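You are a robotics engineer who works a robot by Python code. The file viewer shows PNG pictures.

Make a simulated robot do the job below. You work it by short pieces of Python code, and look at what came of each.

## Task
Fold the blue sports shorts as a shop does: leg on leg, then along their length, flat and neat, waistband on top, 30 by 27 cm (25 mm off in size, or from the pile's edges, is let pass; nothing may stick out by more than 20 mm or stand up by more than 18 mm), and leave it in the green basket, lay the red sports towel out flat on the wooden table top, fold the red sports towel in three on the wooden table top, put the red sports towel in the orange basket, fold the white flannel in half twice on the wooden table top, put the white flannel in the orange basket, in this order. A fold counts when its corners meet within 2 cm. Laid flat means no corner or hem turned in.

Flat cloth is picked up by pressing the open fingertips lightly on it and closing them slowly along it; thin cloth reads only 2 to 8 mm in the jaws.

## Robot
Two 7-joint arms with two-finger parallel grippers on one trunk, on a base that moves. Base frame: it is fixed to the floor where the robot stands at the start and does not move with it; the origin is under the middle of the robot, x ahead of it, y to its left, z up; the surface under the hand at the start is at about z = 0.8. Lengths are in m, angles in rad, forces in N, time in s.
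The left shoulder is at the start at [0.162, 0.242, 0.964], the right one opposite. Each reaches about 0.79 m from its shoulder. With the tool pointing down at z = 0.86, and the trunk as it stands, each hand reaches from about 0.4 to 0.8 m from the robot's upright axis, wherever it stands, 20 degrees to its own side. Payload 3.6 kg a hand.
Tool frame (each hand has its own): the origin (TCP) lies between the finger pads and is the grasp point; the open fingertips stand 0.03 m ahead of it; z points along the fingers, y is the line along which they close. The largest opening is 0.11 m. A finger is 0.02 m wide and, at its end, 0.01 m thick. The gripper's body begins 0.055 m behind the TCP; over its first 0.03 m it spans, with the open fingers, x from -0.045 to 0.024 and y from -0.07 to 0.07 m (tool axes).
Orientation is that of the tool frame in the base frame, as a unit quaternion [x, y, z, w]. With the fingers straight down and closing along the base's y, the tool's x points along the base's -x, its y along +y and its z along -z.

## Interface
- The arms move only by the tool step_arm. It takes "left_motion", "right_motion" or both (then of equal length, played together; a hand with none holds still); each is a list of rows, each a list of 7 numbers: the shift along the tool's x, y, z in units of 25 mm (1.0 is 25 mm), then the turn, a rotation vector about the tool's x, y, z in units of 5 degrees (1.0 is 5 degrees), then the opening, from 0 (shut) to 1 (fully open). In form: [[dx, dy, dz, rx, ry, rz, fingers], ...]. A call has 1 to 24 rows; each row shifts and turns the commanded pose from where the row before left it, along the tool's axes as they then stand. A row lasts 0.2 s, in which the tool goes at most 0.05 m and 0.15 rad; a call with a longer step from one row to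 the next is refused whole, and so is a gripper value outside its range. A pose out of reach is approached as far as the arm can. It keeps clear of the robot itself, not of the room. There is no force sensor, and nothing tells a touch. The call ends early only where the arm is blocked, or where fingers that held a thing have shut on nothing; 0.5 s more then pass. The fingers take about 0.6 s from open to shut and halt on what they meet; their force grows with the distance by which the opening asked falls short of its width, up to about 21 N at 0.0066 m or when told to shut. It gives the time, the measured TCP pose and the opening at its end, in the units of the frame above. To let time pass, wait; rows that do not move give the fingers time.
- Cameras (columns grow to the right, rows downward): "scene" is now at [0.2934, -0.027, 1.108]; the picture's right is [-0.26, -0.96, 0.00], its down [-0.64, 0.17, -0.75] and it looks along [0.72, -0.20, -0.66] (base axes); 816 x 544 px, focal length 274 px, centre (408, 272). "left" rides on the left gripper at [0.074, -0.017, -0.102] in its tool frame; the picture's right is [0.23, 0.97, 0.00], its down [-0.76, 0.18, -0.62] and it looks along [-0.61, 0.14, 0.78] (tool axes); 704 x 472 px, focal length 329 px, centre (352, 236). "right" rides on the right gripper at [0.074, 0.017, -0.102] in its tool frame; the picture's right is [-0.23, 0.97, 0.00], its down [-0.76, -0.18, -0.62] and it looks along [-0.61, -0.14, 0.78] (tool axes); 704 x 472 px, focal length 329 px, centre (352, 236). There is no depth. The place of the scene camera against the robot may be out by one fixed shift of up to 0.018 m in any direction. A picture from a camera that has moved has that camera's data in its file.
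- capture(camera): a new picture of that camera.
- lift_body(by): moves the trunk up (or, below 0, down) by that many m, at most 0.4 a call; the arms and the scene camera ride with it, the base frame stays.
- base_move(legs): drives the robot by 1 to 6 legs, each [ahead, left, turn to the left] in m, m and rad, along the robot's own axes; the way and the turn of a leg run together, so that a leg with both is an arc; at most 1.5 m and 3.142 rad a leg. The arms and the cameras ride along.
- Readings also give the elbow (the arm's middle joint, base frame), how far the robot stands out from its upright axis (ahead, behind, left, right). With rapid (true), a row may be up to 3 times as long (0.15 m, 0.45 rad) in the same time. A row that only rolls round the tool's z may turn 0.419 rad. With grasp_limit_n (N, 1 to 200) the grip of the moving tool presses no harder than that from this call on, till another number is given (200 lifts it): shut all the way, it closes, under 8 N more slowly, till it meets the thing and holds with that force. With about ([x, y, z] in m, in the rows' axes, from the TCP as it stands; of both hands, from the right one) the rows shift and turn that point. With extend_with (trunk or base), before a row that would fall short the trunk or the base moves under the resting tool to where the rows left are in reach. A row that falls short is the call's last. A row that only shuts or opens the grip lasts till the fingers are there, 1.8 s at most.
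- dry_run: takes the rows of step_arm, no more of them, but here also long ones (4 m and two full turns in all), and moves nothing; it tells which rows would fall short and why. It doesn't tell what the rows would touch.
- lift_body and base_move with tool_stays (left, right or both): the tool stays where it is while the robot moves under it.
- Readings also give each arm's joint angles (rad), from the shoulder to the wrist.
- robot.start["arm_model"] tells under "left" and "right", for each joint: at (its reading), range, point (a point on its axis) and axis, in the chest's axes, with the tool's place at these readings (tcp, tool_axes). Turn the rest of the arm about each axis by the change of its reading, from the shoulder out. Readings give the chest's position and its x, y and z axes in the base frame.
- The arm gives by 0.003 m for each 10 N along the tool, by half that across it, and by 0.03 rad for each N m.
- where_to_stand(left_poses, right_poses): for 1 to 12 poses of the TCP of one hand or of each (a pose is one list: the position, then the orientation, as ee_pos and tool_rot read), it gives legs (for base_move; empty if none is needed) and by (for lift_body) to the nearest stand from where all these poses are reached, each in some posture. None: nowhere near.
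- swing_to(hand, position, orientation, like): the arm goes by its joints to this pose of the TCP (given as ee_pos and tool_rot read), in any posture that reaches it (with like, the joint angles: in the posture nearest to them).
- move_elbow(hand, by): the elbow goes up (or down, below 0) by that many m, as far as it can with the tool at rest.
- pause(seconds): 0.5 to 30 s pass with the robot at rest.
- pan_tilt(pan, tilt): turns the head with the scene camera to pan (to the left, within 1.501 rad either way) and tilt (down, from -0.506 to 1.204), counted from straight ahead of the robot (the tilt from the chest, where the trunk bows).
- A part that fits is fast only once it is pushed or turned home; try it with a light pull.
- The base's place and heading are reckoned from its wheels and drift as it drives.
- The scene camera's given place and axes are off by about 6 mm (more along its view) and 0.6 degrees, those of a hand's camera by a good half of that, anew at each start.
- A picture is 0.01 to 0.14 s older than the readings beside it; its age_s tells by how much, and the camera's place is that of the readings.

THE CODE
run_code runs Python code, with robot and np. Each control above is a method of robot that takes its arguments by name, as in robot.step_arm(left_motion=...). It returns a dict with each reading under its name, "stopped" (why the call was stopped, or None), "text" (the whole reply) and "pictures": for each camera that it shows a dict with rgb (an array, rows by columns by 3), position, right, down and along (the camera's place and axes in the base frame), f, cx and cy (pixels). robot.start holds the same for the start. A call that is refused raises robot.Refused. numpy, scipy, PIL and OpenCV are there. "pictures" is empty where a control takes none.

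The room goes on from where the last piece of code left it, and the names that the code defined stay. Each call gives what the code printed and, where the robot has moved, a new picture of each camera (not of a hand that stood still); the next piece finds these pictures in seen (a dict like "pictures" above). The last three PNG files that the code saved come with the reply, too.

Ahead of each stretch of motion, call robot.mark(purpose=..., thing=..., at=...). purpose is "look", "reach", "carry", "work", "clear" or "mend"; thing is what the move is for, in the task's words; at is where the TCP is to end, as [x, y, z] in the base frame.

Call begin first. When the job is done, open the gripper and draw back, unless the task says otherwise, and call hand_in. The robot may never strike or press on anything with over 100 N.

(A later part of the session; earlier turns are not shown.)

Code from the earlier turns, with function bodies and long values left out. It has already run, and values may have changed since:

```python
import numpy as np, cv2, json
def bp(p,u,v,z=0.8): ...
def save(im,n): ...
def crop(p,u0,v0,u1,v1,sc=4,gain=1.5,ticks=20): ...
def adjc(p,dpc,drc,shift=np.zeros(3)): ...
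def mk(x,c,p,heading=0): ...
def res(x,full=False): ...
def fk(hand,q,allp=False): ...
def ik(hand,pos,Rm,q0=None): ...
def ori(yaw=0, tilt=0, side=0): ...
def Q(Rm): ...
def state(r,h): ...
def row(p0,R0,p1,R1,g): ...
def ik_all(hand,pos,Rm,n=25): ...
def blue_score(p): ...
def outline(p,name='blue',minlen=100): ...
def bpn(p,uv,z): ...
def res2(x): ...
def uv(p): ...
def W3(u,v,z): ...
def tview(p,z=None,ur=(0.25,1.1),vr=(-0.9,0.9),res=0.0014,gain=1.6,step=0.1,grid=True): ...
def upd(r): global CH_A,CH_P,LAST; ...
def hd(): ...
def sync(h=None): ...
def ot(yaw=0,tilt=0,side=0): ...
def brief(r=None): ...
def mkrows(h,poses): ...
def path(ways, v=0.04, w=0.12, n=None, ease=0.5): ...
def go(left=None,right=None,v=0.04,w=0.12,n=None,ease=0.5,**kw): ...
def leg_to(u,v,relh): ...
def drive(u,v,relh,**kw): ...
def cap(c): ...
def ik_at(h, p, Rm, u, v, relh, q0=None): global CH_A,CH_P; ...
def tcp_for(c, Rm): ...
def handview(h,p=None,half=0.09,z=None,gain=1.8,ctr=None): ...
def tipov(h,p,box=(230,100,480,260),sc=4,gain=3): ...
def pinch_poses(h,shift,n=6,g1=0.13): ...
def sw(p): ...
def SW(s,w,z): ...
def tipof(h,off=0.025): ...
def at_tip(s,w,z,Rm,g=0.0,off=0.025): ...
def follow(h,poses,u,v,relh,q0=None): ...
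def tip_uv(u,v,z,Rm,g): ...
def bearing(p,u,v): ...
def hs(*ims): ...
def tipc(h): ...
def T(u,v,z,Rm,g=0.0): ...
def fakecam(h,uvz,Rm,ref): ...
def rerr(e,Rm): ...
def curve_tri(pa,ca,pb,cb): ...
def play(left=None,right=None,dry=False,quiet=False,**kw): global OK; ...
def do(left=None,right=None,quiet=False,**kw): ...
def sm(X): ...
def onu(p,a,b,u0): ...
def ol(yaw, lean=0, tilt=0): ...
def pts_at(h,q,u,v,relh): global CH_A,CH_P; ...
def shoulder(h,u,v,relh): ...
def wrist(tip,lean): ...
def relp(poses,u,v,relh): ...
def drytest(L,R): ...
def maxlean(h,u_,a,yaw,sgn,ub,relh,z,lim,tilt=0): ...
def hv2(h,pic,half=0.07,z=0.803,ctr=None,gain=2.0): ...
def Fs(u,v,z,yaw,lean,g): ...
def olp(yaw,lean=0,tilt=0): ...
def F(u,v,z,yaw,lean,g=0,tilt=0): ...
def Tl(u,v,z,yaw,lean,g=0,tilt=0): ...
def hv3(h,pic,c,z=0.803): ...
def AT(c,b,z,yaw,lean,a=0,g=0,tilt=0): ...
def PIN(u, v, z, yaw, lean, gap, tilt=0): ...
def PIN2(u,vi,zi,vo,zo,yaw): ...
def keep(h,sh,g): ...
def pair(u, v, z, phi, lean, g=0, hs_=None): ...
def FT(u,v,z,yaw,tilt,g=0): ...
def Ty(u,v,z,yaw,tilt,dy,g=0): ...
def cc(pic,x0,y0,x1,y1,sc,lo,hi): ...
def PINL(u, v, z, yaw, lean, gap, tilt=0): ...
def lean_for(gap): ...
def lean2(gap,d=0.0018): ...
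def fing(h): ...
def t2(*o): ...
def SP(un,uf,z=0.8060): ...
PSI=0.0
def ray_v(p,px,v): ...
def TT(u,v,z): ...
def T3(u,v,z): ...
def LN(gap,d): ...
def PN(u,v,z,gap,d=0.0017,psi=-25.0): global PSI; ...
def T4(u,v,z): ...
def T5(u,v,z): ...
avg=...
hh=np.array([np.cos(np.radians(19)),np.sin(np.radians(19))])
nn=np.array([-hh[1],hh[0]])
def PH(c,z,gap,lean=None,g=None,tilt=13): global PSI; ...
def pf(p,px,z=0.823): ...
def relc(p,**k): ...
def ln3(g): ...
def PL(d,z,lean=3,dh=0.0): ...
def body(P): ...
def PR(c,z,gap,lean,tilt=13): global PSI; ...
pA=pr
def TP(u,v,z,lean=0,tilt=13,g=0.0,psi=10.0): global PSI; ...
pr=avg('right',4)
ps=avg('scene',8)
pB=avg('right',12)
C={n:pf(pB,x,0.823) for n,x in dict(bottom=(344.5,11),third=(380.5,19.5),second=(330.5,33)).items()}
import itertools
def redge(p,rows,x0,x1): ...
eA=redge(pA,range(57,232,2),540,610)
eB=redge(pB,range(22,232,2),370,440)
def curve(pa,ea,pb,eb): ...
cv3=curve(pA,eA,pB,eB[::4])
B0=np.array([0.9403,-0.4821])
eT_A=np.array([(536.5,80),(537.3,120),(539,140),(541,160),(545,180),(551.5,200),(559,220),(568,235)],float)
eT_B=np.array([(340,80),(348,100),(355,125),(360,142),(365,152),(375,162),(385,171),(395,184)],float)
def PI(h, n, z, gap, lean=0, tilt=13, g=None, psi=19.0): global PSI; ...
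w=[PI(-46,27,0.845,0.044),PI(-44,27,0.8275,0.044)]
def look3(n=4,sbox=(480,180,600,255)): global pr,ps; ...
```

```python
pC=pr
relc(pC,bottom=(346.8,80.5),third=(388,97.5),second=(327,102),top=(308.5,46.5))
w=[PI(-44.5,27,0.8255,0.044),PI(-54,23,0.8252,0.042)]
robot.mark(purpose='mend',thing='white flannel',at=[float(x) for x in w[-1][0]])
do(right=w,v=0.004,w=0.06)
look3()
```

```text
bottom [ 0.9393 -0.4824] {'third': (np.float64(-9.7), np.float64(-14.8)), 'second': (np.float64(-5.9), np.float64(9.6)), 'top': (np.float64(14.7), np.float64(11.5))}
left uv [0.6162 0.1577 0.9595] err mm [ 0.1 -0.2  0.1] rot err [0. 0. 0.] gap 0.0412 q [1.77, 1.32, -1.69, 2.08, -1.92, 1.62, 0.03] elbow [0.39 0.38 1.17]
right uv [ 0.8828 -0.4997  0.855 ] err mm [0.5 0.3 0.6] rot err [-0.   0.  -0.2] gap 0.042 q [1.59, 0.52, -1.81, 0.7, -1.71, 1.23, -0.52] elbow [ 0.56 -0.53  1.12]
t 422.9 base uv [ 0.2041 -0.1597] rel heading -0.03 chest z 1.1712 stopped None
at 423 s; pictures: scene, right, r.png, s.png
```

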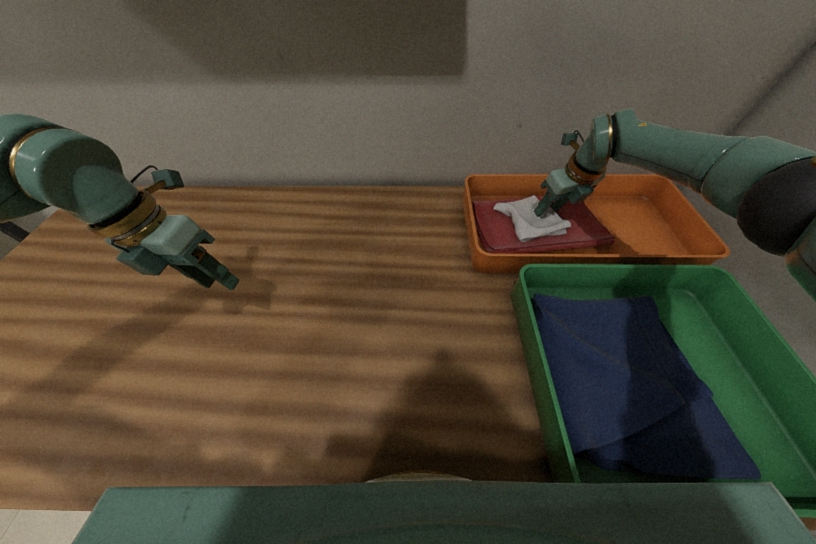

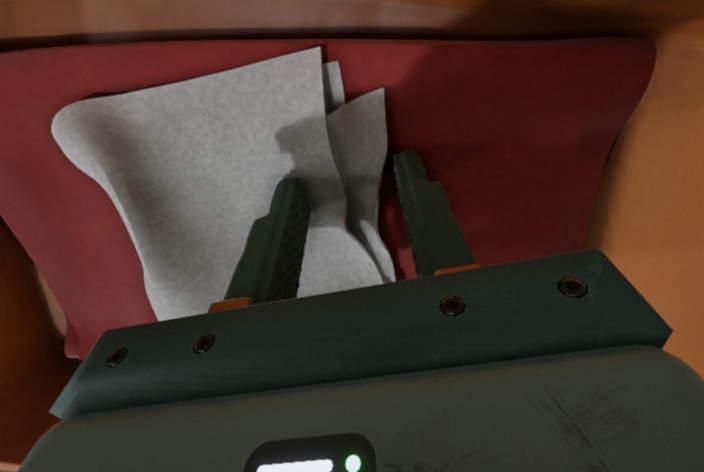

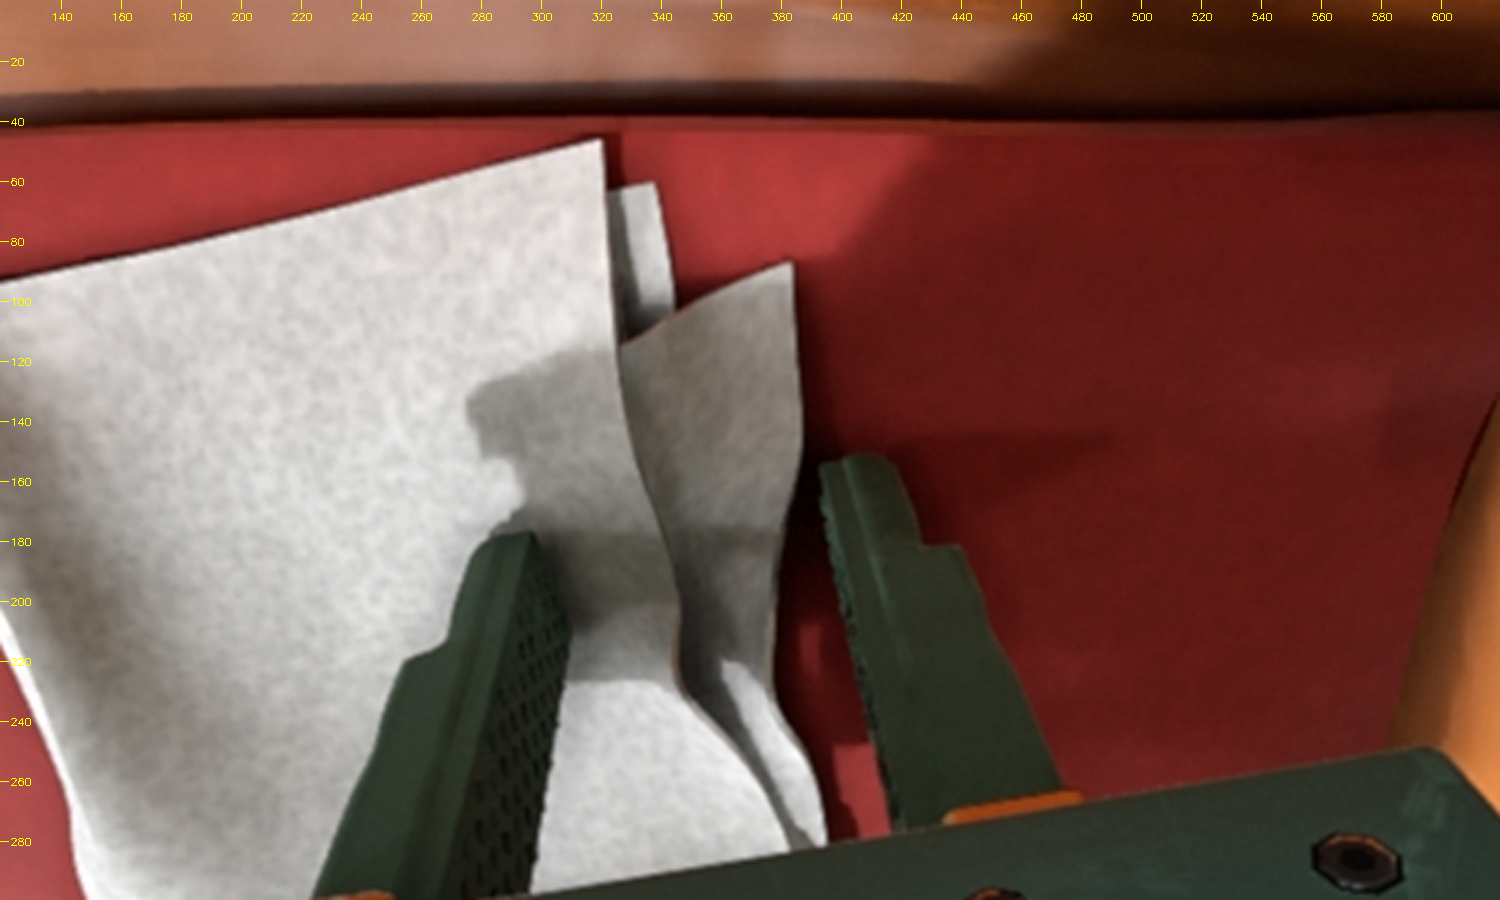

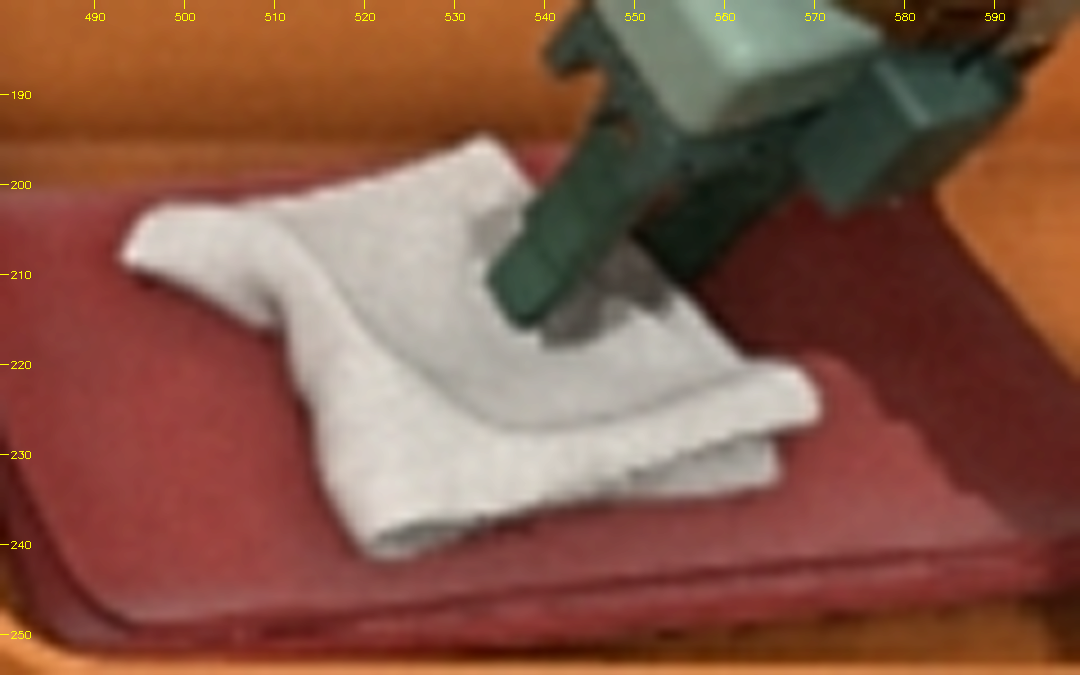

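```python
pD=pr
relc(pD,bottom=(337.7,59.7),third=(384,86.5),top=(320.3,45.3))
def hn(p,x,z=0.823):
    q=pf(p,x,z)-B0; return (round(float(q@hh*1000),1),round(float(q@nn*1000),1))
print('third edge',[hn(pD,x,0.826) for x in [(387,145),(381,180),(378,200),(377,225),(390,255)]])
print('top edge',[hn(pD,x,0.829) for x in [(325,115),(331,150),(341,180),(346,205),(346,228)]])
print('bottom',hn(pD,(337.7,59.7),0.822))
```

```text
bottom [ 0.9379 -0.4842] {'third': (np.float64(-13.2), np.float64(-15.6)), 'top': (np.float64(6.1), np.float64(5.1))}
third edge [(-38.1, -14.0), (-52.2, -8.8), (-61.0, -5.8), (-72.9, -3.0), (-89.7, -6.1)]
top edge [(-20.9, 7.8), (-34.6, 8.9), (-47.8, 7.8), (-59.3, 8.4), (-70.3, 11.0)]
bottom (-3.0, -1.2)
at 423 s; pictures: none, as the robot has not moved
```

```python
w=[PI(-54.5,22.7,0.8268,0.042),PI(-62,16.5,0.8266,0.040)]
robot.mark(purpose='mend',thing='white flannel',at=[float(x) for x in w[-1][0]])
do(right=w,v=0.004,w=0.06)
look3()
```

```text
left uv [0.6162 0.1576 0.9595] err mm [ 0.1 -0.3  0.1] rot err [-0.  -0.  -0.1] gap 0.0412 q [1.77, 1.32, -1.69, 2.08, -1.92, 1.62, 0.03] elbow [0.39 0.38 1.17]
right uv [ 0.8779 -0.507   0.8556] err mm [ 1.5  0.8 -0.2] rot err [-0.1  0.  -0.3] gap 0.042 q [1.6, 0.56, -1.82, 0.75, -1.72, 1.23, -0.5] elbow [ 0.56 -0.54  1.12]
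t 424.0 base uv [ 0.2041 -0.1597] rel heading -0.03 chest z 1.1712 stopped None
at 424 s; pictures: scene, right, r.png, s.png
```

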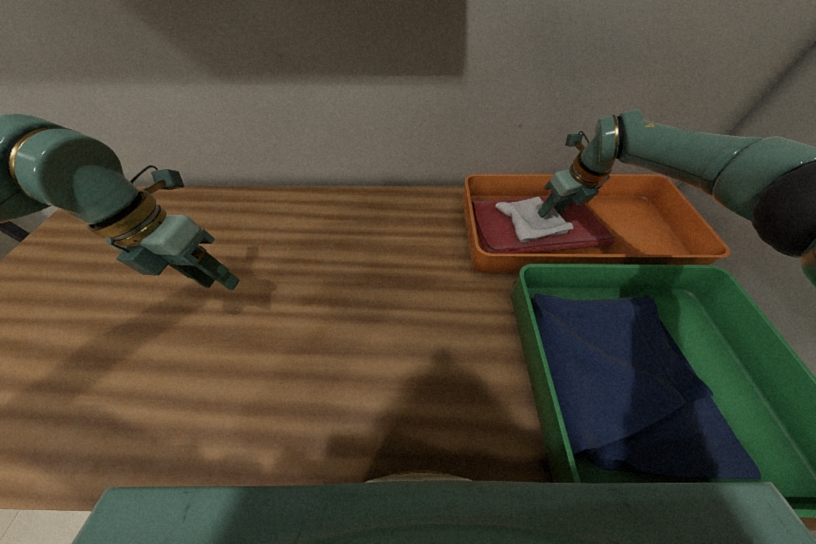

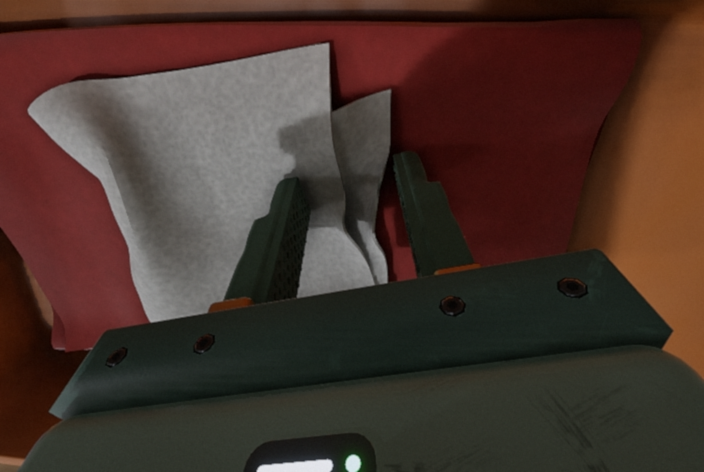

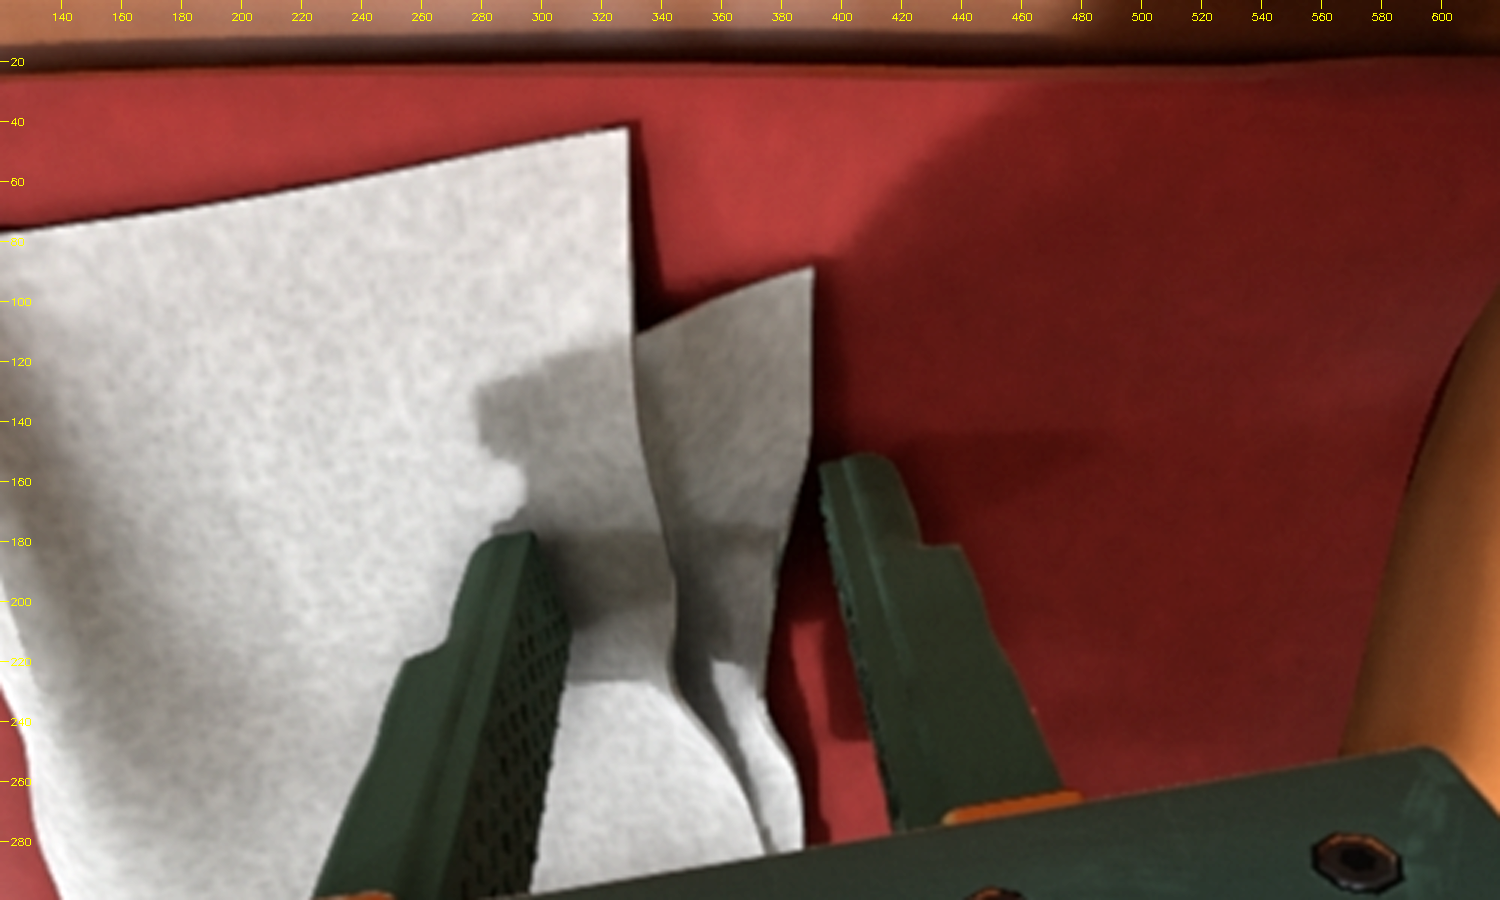

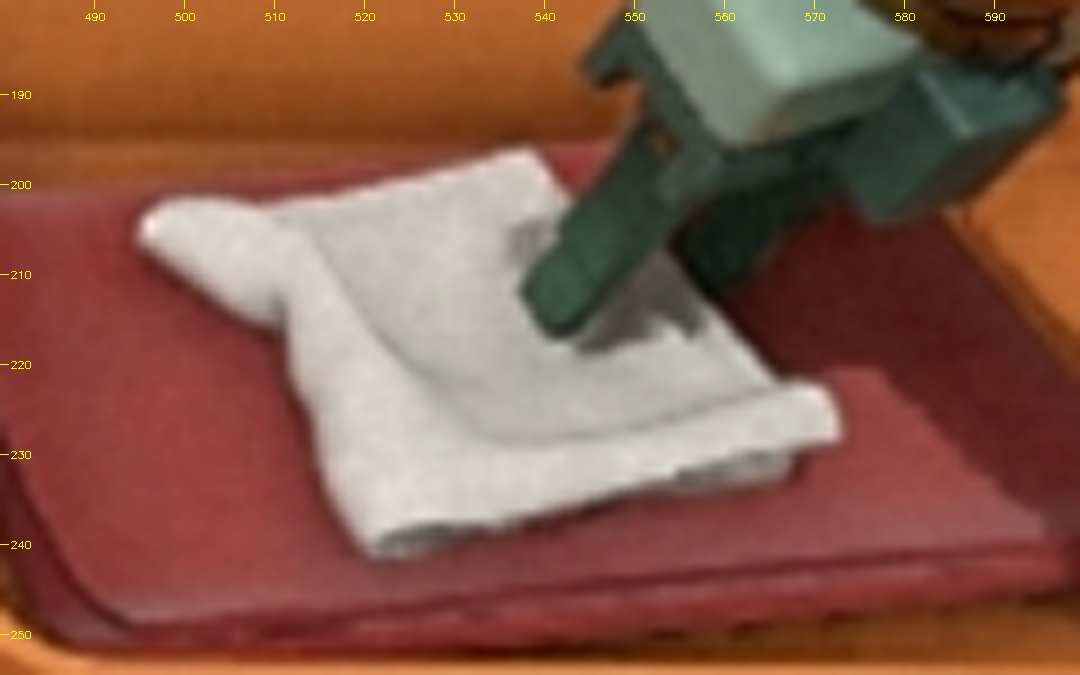

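```python
pE=pr; sE=ps
print('top',hn(pE,(329,41.5),0.826),'third',hn(pE,(391,88),0.822))
print('third edge',[hn(pE,x,0.826) for x in [(390,145),(381,180),(377,200),(374,235),(387,265)]])
print('top edge',[hn(pE,x,0.829) for x in [(331,115),(334,150),(341,180),(345,205),(344,228)]])
save(tview(pE,0.825,(0.78,0.97),(-0.58,-0.33),res=0.00022,step=0.02,gain=1.4),'t.png')
save(tview(sE,0.825,(0.74,0.99),(-0.62,-0.30),res=0.0003,step=0.02,gain=1.4),'t2.png')
```

```text
top (-3.9, -5.2) third (-24.7, -25.0)
third edge [(-45.8, -20.6), (-59.8, -14.2), (-68.5, -10.7), (-85.4, -6.0), (-102.8, -9.0)]
top edge [(-28.8, 0.1), (-42.3, 2.3), (-55.3, 2.5), (-66.8, 3.5), (-77.7, 6.6)]
at 424 s; pictures: t.png, t2.png
```

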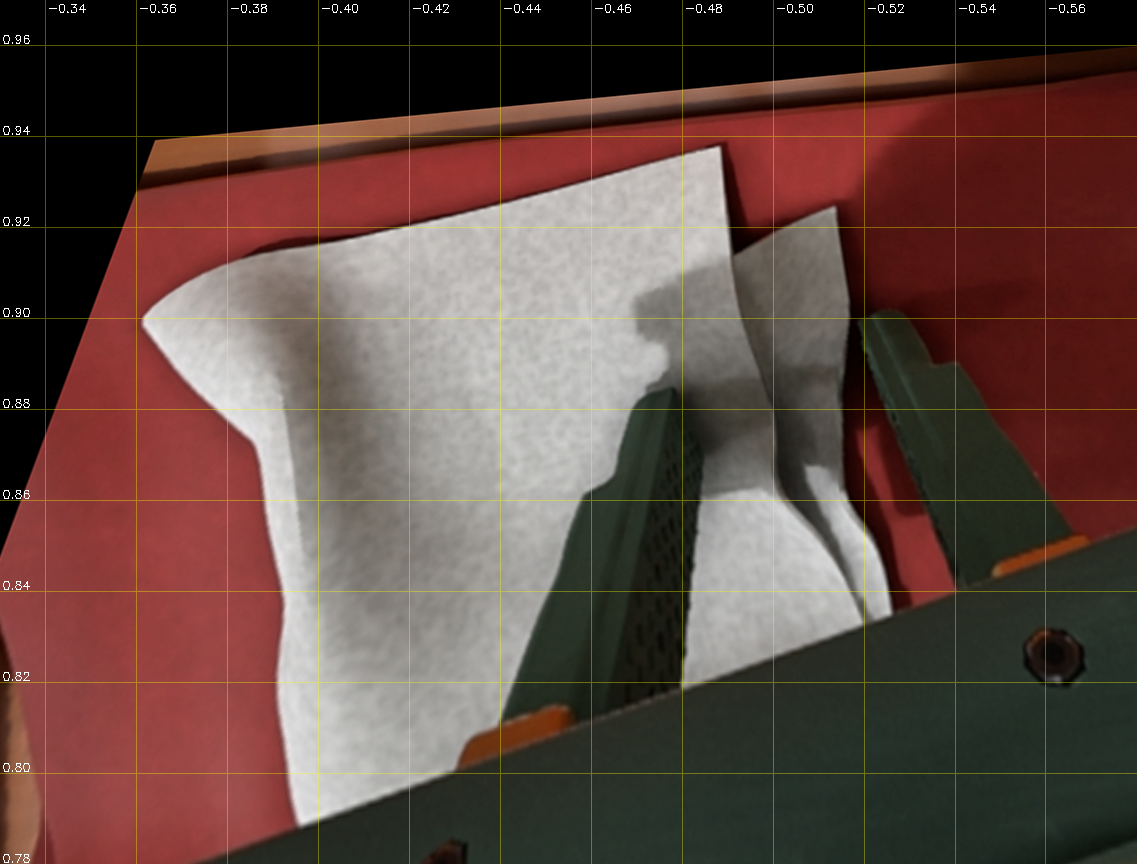

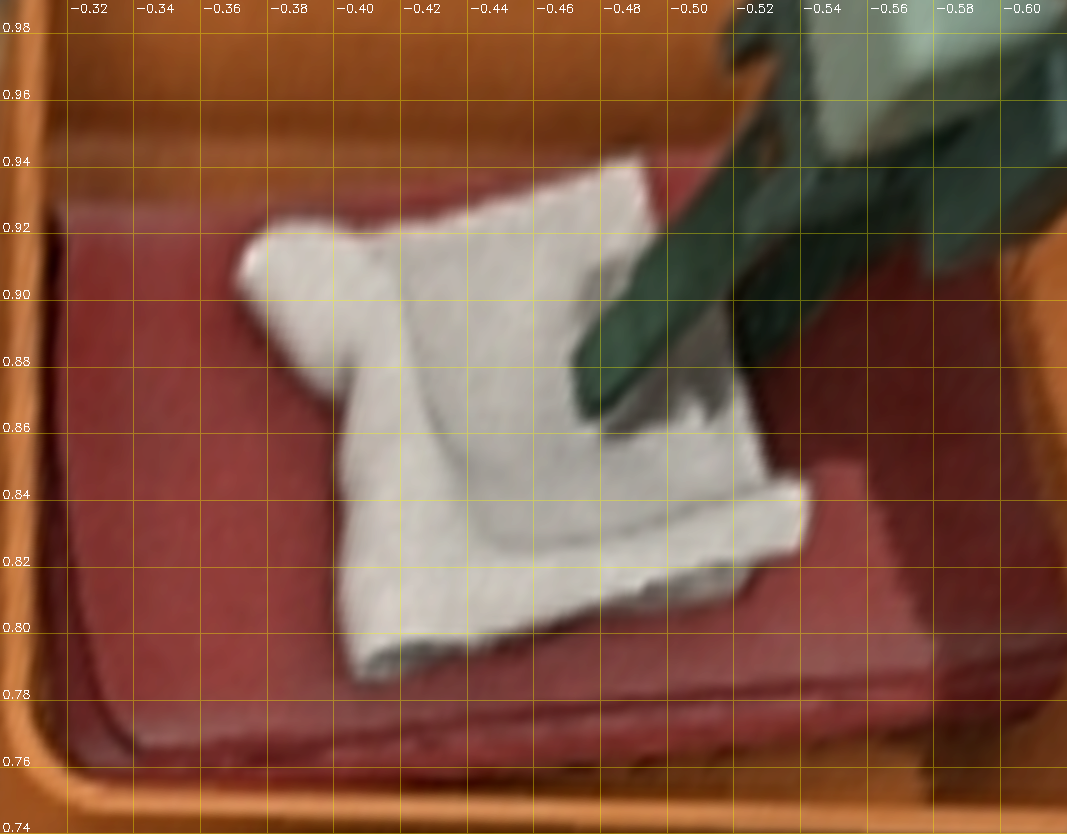

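```python
import linecache
done=set()
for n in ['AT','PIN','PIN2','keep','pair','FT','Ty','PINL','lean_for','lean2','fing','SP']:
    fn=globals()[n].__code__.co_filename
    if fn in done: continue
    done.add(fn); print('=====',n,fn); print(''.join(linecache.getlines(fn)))
```

```text
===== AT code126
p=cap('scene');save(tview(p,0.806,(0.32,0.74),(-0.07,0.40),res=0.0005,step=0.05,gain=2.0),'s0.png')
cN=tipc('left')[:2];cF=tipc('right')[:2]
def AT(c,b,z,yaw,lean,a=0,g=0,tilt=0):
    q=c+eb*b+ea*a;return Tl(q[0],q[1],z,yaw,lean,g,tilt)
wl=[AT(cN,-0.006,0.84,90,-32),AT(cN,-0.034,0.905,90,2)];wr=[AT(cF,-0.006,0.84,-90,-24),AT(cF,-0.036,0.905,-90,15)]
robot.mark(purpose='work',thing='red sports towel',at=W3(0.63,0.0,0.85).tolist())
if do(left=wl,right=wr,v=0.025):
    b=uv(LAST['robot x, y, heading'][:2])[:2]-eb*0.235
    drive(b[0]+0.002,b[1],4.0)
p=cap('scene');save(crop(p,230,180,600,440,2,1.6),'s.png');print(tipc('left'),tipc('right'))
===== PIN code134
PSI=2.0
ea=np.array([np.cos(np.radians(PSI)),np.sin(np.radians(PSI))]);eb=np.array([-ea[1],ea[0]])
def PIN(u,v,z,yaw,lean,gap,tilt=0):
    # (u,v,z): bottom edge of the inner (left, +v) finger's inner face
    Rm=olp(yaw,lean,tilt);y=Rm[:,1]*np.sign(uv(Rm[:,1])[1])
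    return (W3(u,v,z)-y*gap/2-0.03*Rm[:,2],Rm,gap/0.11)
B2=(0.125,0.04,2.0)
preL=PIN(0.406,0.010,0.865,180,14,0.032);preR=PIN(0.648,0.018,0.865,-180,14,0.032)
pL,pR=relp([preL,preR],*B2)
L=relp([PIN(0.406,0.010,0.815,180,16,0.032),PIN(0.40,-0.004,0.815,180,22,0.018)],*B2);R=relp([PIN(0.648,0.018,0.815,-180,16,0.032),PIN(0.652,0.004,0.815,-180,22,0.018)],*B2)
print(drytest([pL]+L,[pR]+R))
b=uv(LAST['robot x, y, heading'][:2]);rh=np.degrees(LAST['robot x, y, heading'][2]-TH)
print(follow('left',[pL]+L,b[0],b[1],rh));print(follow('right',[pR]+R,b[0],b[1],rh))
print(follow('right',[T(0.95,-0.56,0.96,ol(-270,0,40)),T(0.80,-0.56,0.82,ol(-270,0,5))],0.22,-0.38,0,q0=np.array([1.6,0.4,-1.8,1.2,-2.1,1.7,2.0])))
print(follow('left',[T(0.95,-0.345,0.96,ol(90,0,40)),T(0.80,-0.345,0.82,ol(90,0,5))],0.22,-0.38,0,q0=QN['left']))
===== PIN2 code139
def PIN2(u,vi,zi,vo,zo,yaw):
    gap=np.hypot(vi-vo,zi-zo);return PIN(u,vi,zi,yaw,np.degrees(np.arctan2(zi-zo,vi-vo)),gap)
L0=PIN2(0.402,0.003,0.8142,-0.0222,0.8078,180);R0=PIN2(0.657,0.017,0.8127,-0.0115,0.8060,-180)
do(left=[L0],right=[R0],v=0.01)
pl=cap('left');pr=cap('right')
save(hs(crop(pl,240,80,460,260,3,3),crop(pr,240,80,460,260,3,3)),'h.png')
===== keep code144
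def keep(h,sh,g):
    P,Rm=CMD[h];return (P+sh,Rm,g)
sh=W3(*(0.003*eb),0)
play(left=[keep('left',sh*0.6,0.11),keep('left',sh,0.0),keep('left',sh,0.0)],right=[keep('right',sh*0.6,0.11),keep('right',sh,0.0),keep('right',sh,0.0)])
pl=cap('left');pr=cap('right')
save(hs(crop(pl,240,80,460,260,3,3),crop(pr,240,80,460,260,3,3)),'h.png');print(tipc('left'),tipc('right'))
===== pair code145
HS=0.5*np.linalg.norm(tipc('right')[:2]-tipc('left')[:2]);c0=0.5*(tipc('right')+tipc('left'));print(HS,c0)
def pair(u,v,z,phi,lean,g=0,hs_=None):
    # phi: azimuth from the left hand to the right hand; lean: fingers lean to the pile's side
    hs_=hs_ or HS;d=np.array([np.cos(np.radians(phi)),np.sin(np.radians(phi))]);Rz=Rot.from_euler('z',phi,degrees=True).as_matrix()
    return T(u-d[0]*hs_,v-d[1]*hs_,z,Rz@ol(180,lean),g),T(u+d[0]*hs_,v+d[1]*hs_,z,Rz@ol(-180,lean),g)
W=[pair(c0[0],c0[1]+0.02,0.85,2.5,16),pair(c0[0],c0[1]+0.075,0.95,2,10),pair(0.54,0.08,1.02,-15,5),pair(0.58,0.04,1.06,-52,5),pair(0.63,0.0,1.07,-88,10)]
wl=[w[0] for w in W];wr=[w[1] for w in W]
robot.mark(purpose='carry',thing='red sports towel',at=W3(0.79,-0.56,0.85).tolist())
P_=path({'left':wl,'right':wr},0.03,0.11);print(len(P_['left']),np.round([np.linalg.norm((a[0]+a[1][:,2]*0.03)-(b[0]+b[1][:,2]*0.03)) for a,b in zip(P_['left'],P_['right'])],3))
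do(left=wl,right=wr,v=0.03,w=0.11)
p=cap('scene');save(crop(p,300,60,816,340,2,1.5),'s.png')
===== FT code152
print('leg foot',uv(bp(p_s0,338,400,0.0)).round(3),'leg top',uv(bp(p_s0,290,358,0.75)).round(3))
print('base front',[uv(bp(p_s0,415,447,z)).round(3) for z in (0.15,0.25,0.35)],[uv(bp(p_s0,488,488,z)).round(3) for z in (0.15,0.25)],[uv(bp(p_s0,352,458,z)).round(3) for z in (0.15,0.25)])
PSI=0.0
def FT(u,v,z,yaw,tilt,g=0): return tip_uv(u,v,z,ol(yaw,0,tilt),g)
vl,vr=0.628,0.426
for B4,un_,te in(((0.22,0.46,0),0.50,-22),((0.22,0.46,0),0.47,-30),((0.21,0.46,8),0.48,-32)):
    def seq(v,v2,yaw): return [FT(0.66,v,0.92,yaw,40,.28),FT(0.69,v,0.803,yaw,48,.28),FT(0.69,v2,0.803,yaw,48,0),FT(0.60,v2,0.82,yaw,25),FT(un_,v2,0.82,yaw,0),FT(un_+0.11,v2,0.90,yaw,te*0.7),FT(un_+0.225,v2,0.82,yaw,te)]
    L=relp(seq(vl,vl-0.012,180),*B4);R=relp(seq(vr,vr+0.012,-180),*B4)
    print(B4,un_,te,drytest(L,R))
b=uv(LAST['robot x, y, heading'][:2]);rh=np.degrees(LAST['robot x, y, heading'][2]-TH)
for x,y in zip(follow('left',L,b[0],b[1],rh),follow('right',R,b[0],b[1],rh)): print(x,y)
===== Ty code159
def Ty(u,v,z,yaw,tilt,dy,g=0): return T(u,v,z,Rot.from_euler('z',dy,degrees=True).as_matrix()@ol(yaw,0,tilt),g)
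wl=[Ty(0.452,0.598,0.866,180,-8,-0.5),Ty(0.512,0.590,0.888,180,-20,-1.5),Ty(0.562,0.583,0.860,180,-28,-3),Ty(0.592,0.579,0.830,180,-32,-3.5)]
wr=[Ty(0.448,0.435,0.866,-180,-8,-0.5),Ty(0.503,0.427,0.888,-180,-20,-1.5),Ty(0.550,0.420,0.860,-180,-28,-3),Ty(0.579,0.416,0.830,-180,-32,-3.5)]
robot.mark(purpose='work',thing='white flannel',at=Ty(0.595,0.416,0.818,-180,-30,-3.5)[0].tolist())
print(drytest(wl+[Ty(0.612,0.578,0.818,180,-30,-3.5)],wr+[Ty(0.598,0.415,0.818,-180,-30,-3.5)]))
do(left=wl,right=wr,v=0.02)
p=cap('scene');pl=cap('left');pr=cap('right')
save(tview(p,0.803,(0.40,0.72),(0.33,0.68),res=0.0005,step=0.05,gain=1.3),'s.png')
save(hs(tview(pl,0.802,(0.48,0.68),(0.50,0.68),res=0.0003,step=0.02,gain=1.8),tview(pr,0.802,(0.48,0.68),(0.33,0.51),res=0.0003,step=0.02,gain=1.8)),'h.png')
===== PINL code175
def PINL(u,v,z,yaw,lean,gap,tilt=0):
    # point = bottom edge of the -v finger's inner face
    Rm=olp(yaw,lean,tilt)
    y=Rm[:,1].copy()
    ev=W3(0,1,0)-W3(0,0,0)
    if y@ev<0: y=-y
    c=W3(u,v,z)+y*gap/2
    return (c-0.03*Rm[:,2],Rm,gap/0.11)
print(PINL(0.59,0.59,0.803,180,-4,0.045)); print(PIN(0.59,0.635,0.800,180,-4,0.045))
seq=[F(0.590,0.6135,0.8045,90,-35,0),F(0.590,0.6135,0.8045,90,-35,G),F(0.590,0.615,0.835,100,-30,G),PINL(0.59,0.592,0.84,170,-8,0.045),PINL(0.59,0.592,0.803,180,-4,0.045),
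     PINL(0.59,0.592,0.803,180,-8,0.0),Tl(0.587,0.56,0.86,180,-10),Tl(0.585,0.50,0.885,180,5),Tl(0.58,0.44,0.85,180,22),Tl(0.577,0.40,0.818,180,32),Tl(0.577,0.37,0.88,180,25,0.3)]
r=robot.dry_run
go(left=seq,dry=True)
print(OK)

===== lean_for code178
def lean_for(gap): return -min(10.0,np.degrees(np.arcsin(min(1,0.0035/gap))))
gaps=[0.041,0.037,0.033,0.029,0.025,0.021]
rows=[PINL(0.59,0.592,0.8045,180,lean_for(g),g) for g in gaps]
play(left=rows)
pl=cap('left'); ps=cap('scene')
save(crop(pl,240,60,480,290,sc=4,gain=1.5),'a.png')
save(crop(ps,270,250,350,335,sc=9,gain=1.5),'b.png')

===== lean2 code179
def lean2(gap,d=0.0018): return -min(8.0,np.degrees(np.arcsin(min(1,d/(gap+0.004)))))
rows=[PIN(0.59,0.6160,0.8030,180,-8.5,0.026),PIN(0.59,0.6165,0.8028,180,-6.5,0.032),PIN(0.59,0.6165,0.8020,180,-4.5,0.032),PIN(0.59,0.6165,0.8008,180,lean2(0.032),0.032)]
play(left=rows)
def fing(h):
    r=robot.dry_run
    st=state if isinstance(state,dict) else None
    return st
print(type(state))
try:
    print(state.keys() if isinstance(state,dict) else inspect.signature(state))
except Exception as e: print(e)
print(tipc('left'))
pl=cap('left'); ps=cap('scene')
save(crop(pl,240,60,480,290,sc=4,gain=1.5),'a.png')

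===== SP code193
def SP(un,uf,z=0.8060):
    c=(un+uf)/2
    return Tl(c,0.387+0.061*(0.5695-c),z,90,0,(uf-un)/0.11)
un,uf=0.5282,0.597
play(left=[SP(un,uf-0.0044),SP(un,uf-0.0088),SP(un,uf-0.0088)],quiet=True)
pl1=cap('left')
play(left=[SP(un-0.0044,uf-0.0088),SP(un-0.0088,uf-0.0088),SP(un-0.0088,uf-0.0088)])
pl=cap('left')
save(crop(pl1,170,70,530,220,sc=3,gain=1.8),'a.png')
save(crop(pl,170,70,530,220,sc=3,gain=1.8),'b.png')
at 424 s; pictures: none, as the robot has not moved
```

```python
w=[PI(-61,15,0.836,0.040),PI(-50,3,0.838,0.034),PI(-48,0.5,0.834,0.032)]
robot.mark(purpose='mend',thing='white flannel',at=[float(x) for x in PI(-48,0.5,0.8245,0.032)[0]])
do(right=w,v=0.010,w=0.06)
look3()
pF=pr
```

```text
left uv [0.6162 0.1575 0.9595] err mm [ 0.1 -0.4  0.1] rot err [-0.  -0.  -0.1] gap 0.0412 q [1.77, 1.32, -1.69, 2.08, -1.92, 1.62, 0.03] elbow [0.39 0.38 1.17]
right uv [ 0.8937 -0.514   0.8631] err mm [ 0.1  0.5 -0.1] rot err [ 0.2  0.1 -0.1] gap 0.031 q [1.58, 0.45, -1.79, 0.5, -1.67, 1.29, -0.68] elbow [ 0.57 -0.51  1.12]
t 425.5 base uv [ 0.2041 -0.1597] rel heading -0.03 chest z 1.1712 stopped None
at 425 s; pictures: scene, right, r.png, s.png
```

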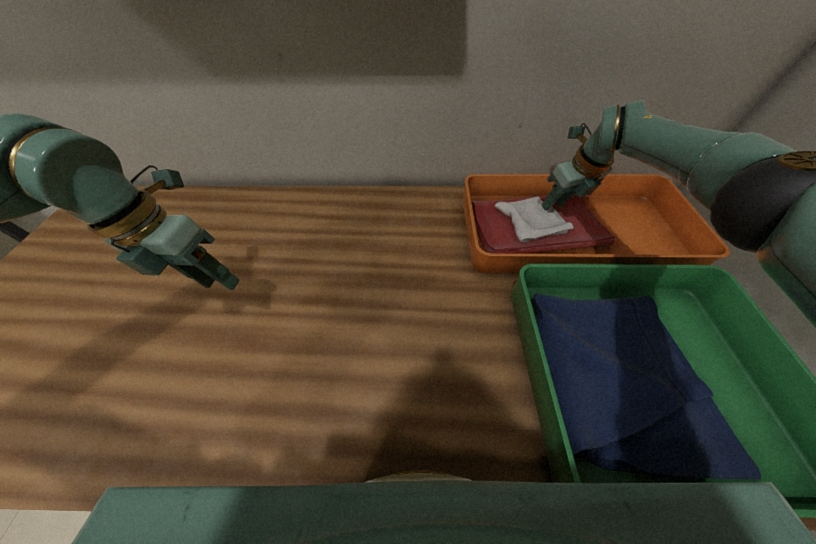

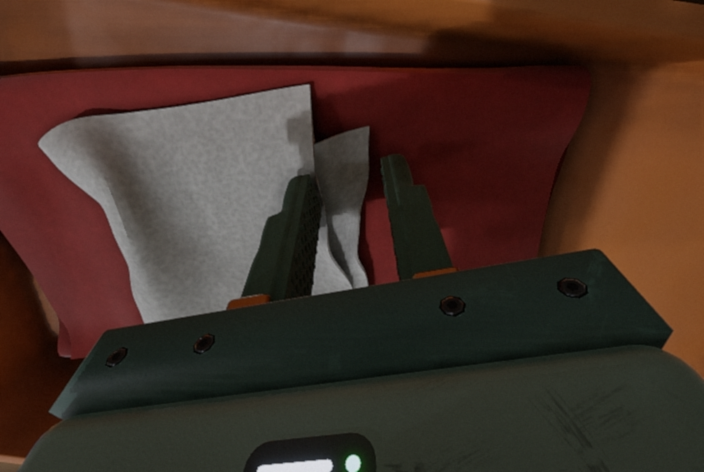

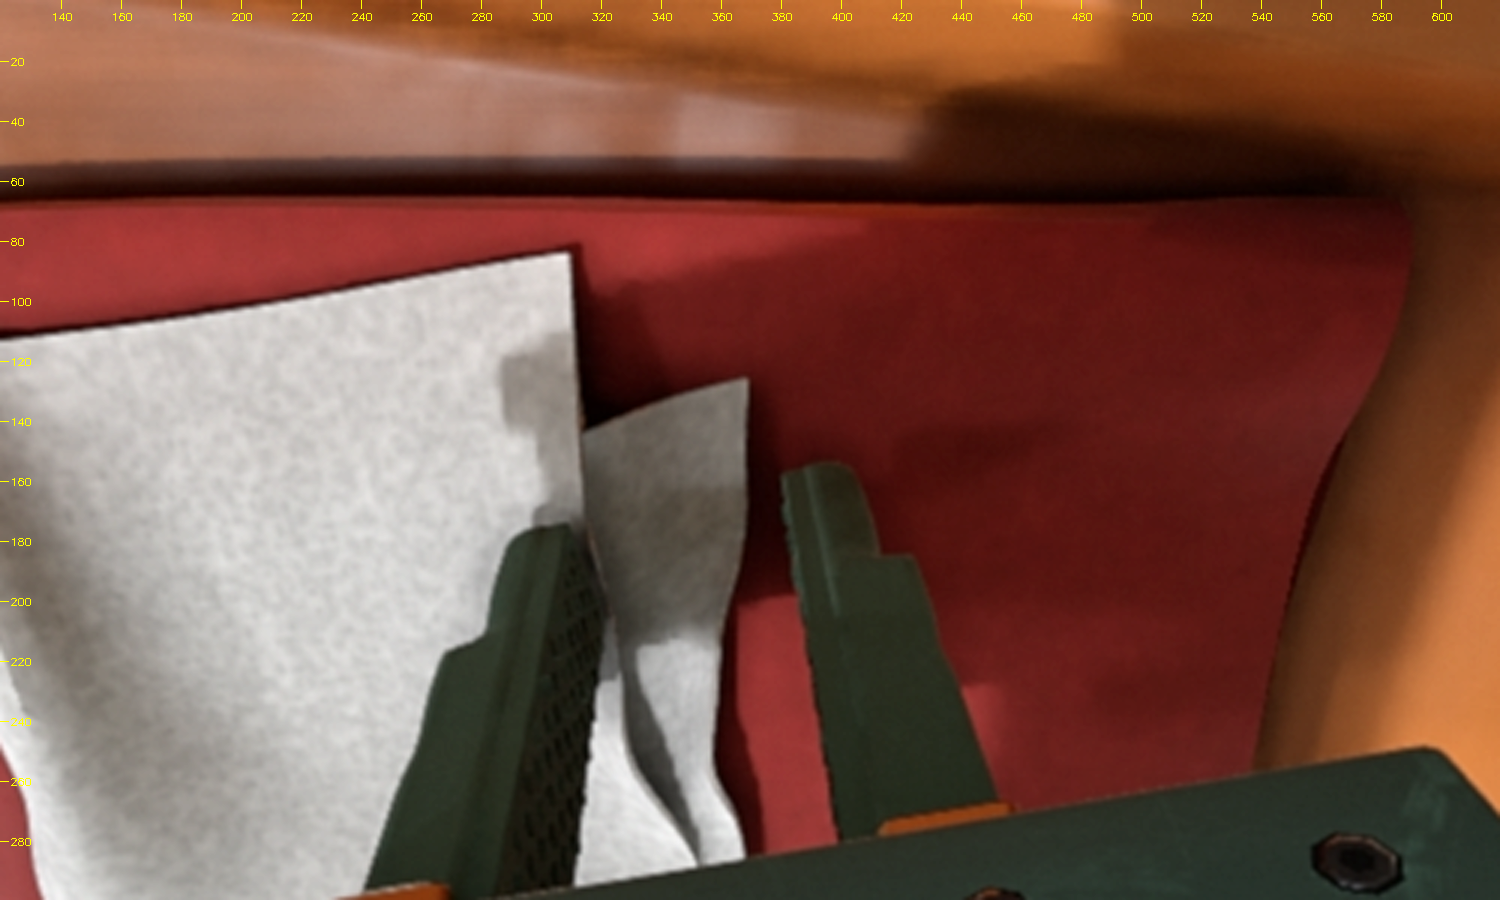

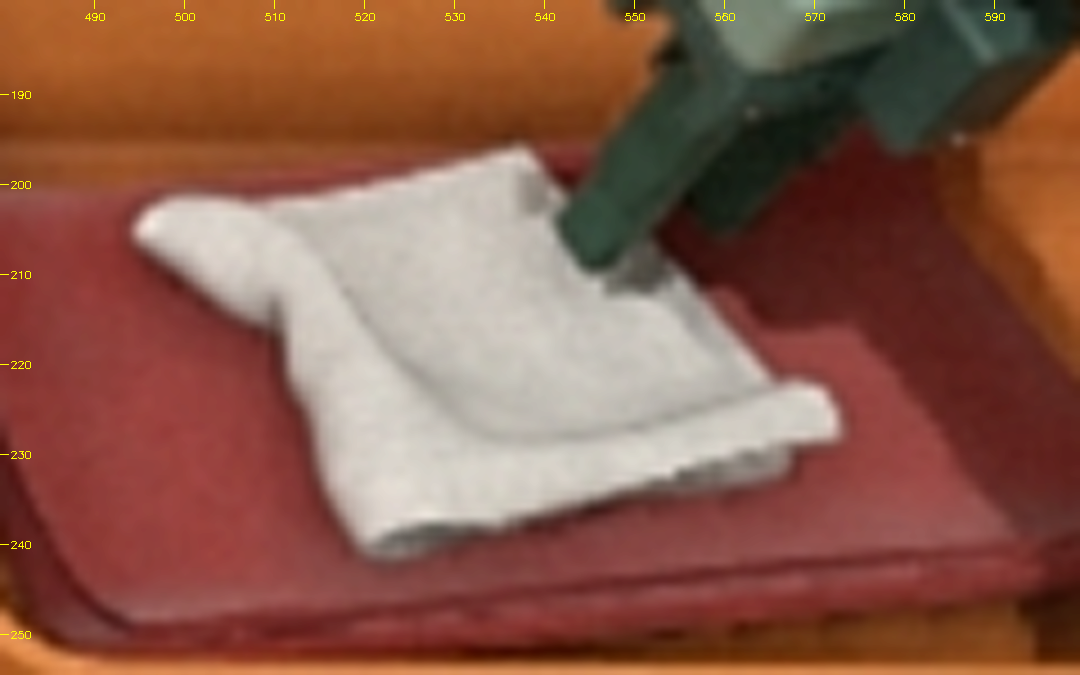

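```python
print('top edge',[hn(pF,x,0.828) for x in [(310,84),(313,140),(316,175),(323,200),(327,235)]])
print('third edge',[hn(pF,x,0.823) for x in [(368.5,125.5),(368,175),(363,200),(359,225),(357.5,252)]])
w=[PI(-48,-0.5,0.8245,0.031)]
do(right=w,v=0.005,w=0.06)
look3()
```

```text
top edge [(-3.3, -5.1), (-25.0, -0.3), (-40.2, 2.6), (-52.6, 2.6), (-70.7, 5.4)]
third edge [(-24.8, -24.9), (-46.4, -20.2), (-58.1, -15.4), (-70.6, -10.7), (-85.6, -6.6)]
left uv [0.6162 0.1577 0.9595] err mm [ 0.1 -0.2  0.1] rot err [-0.  -0.  -0.1] gap 0.0412 q [1.77, 1.32, -1.69, 2.08, -1.92, 1.62, 0.03] elbow [0.39 0.38 1.17]
right uv [ 0.8944 -0.5144  0.8544] err mm [0.6 0.6 0.7] rot err [ 0.3  0.1 -0.1] gap 0.0312 q [1.56, 0.41, -1.78, 0.42, -1.65, 1.29, -0.72] elbow [ 0.57 -0.5   1.11]
t 426.3 base uv [ 0.2041 -0.1597] rel heading -0.03 chest z 1.1712 stopped None
at 426 s; pictures: scene, right, r.png, s.png
```

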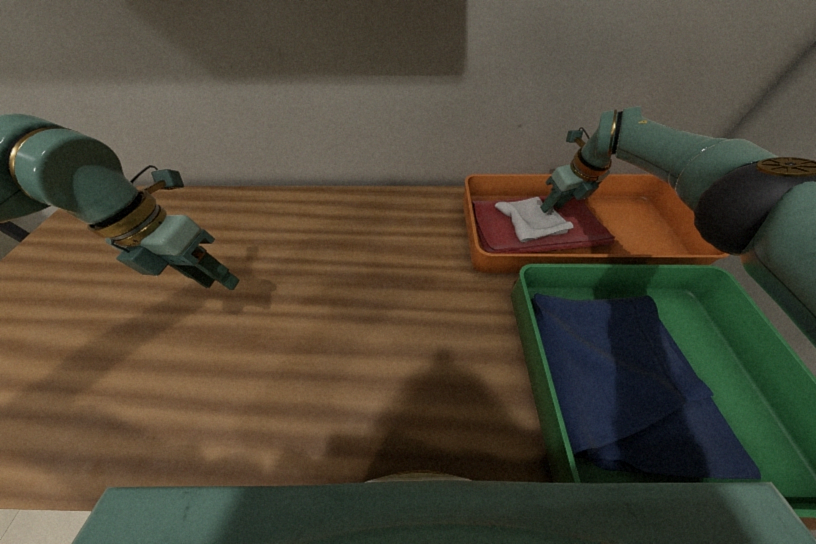

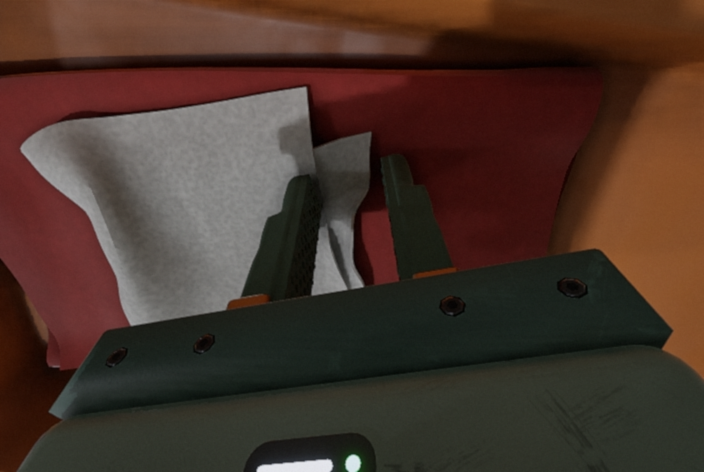

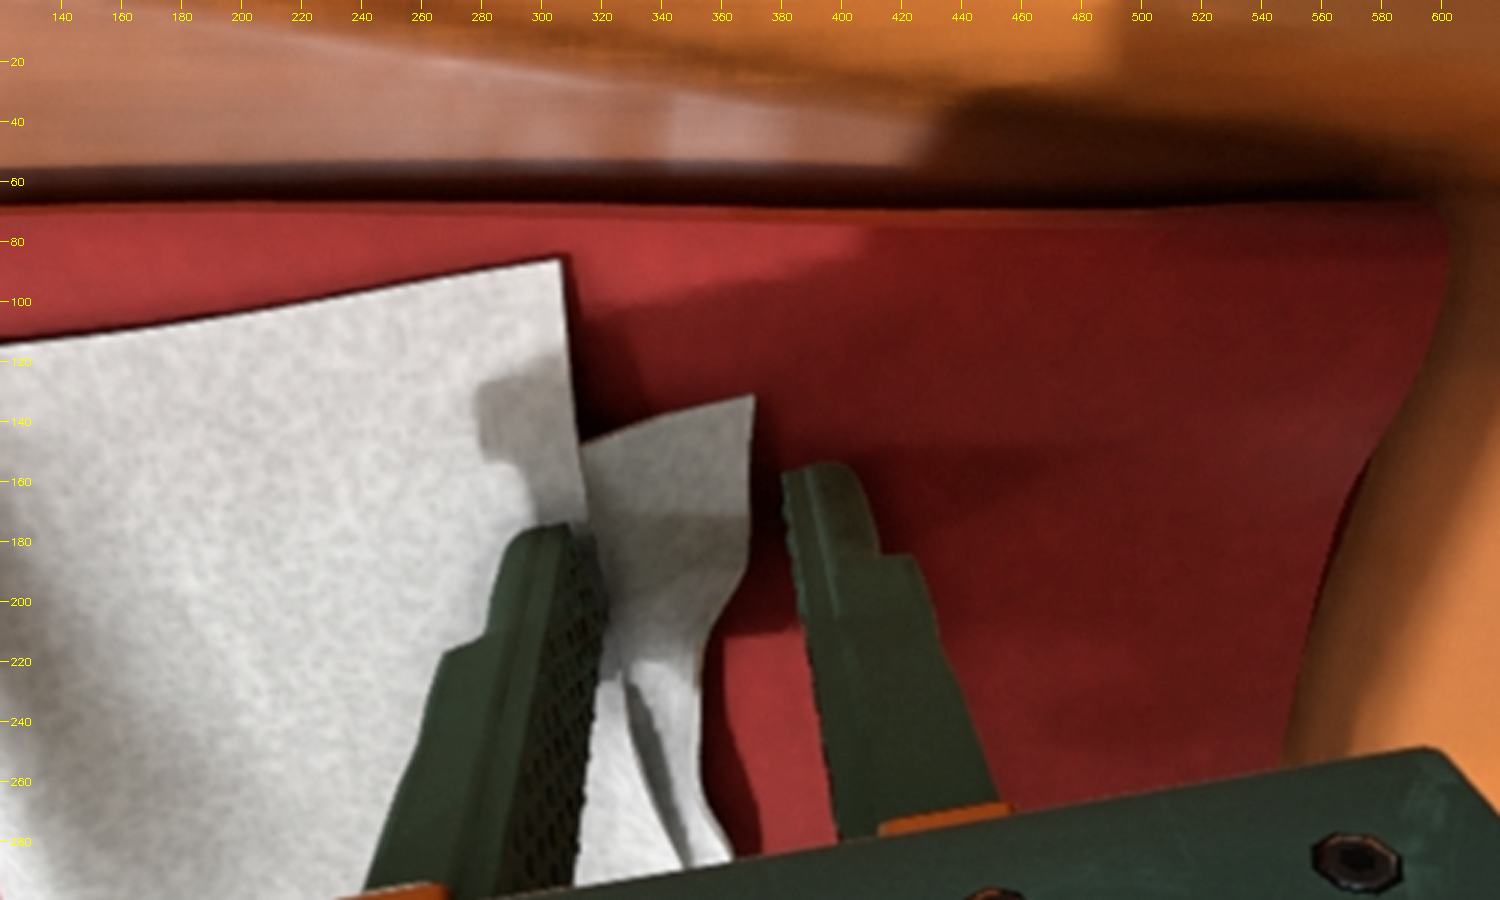

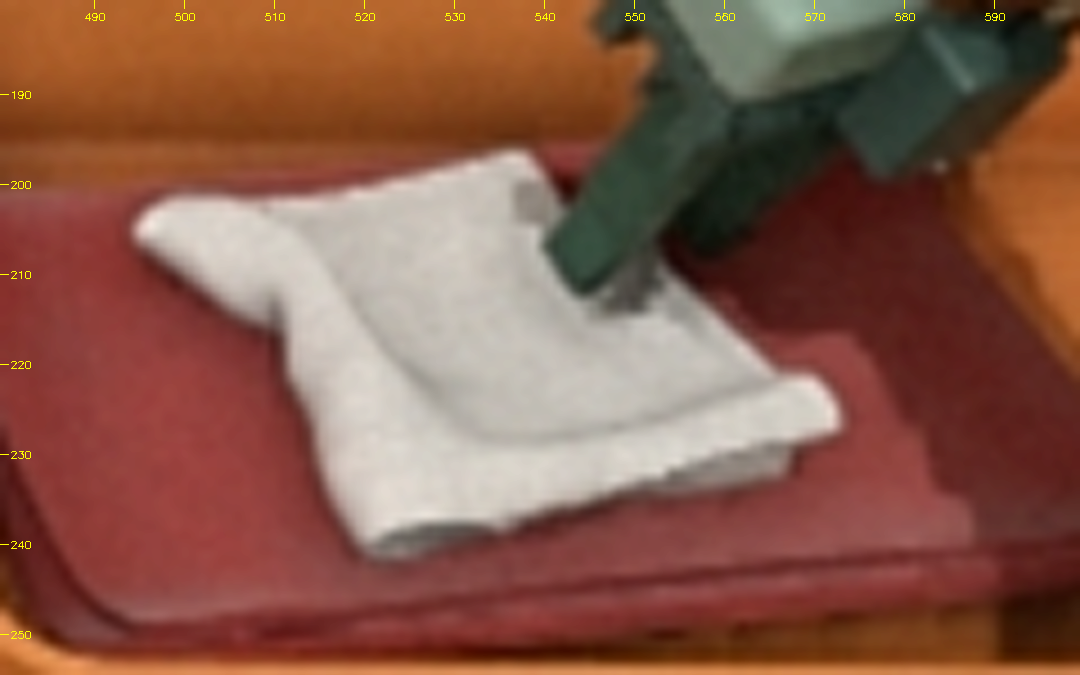

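```python
rows=[PI(-48.5,-0.5,0.8243,g,lean=l) for g,l in ((0.0275,1.0),(0.024,1.5),(0.0205,2),(0.017,2),(0.0135,2),(0.0135,2))]
play(right=rows)
look3()
```

```text
left uv [0.6162 0.1575 0.9595] err mm [ 0.1 -0.4  0.1] rot err [-0.  -0.  -0.1] gap 0.0412 q [1.77, 1.32, -1.69, 2.08, -1.92, 1.62, 0.03] elbow [0.39 0.38 1.17]
right uv [ 0.8919 -0.5074  0.853 ] err mm [ 1.1  0.5 -0.3] rot err [-0.1  0.  -0.1] gap 0.0128 q [1.56, 0.43, -1.78, 0.46, -1.64, 1.29, -0.7] elbow [ 0.57 -0.51  1.11]
t 427.5 base uv [ 0.2041 -0.1597] rel heading -0.03 chest z 1.1712 stopped None
at 428 s; pictures: scene, right, r.png, s.png
```

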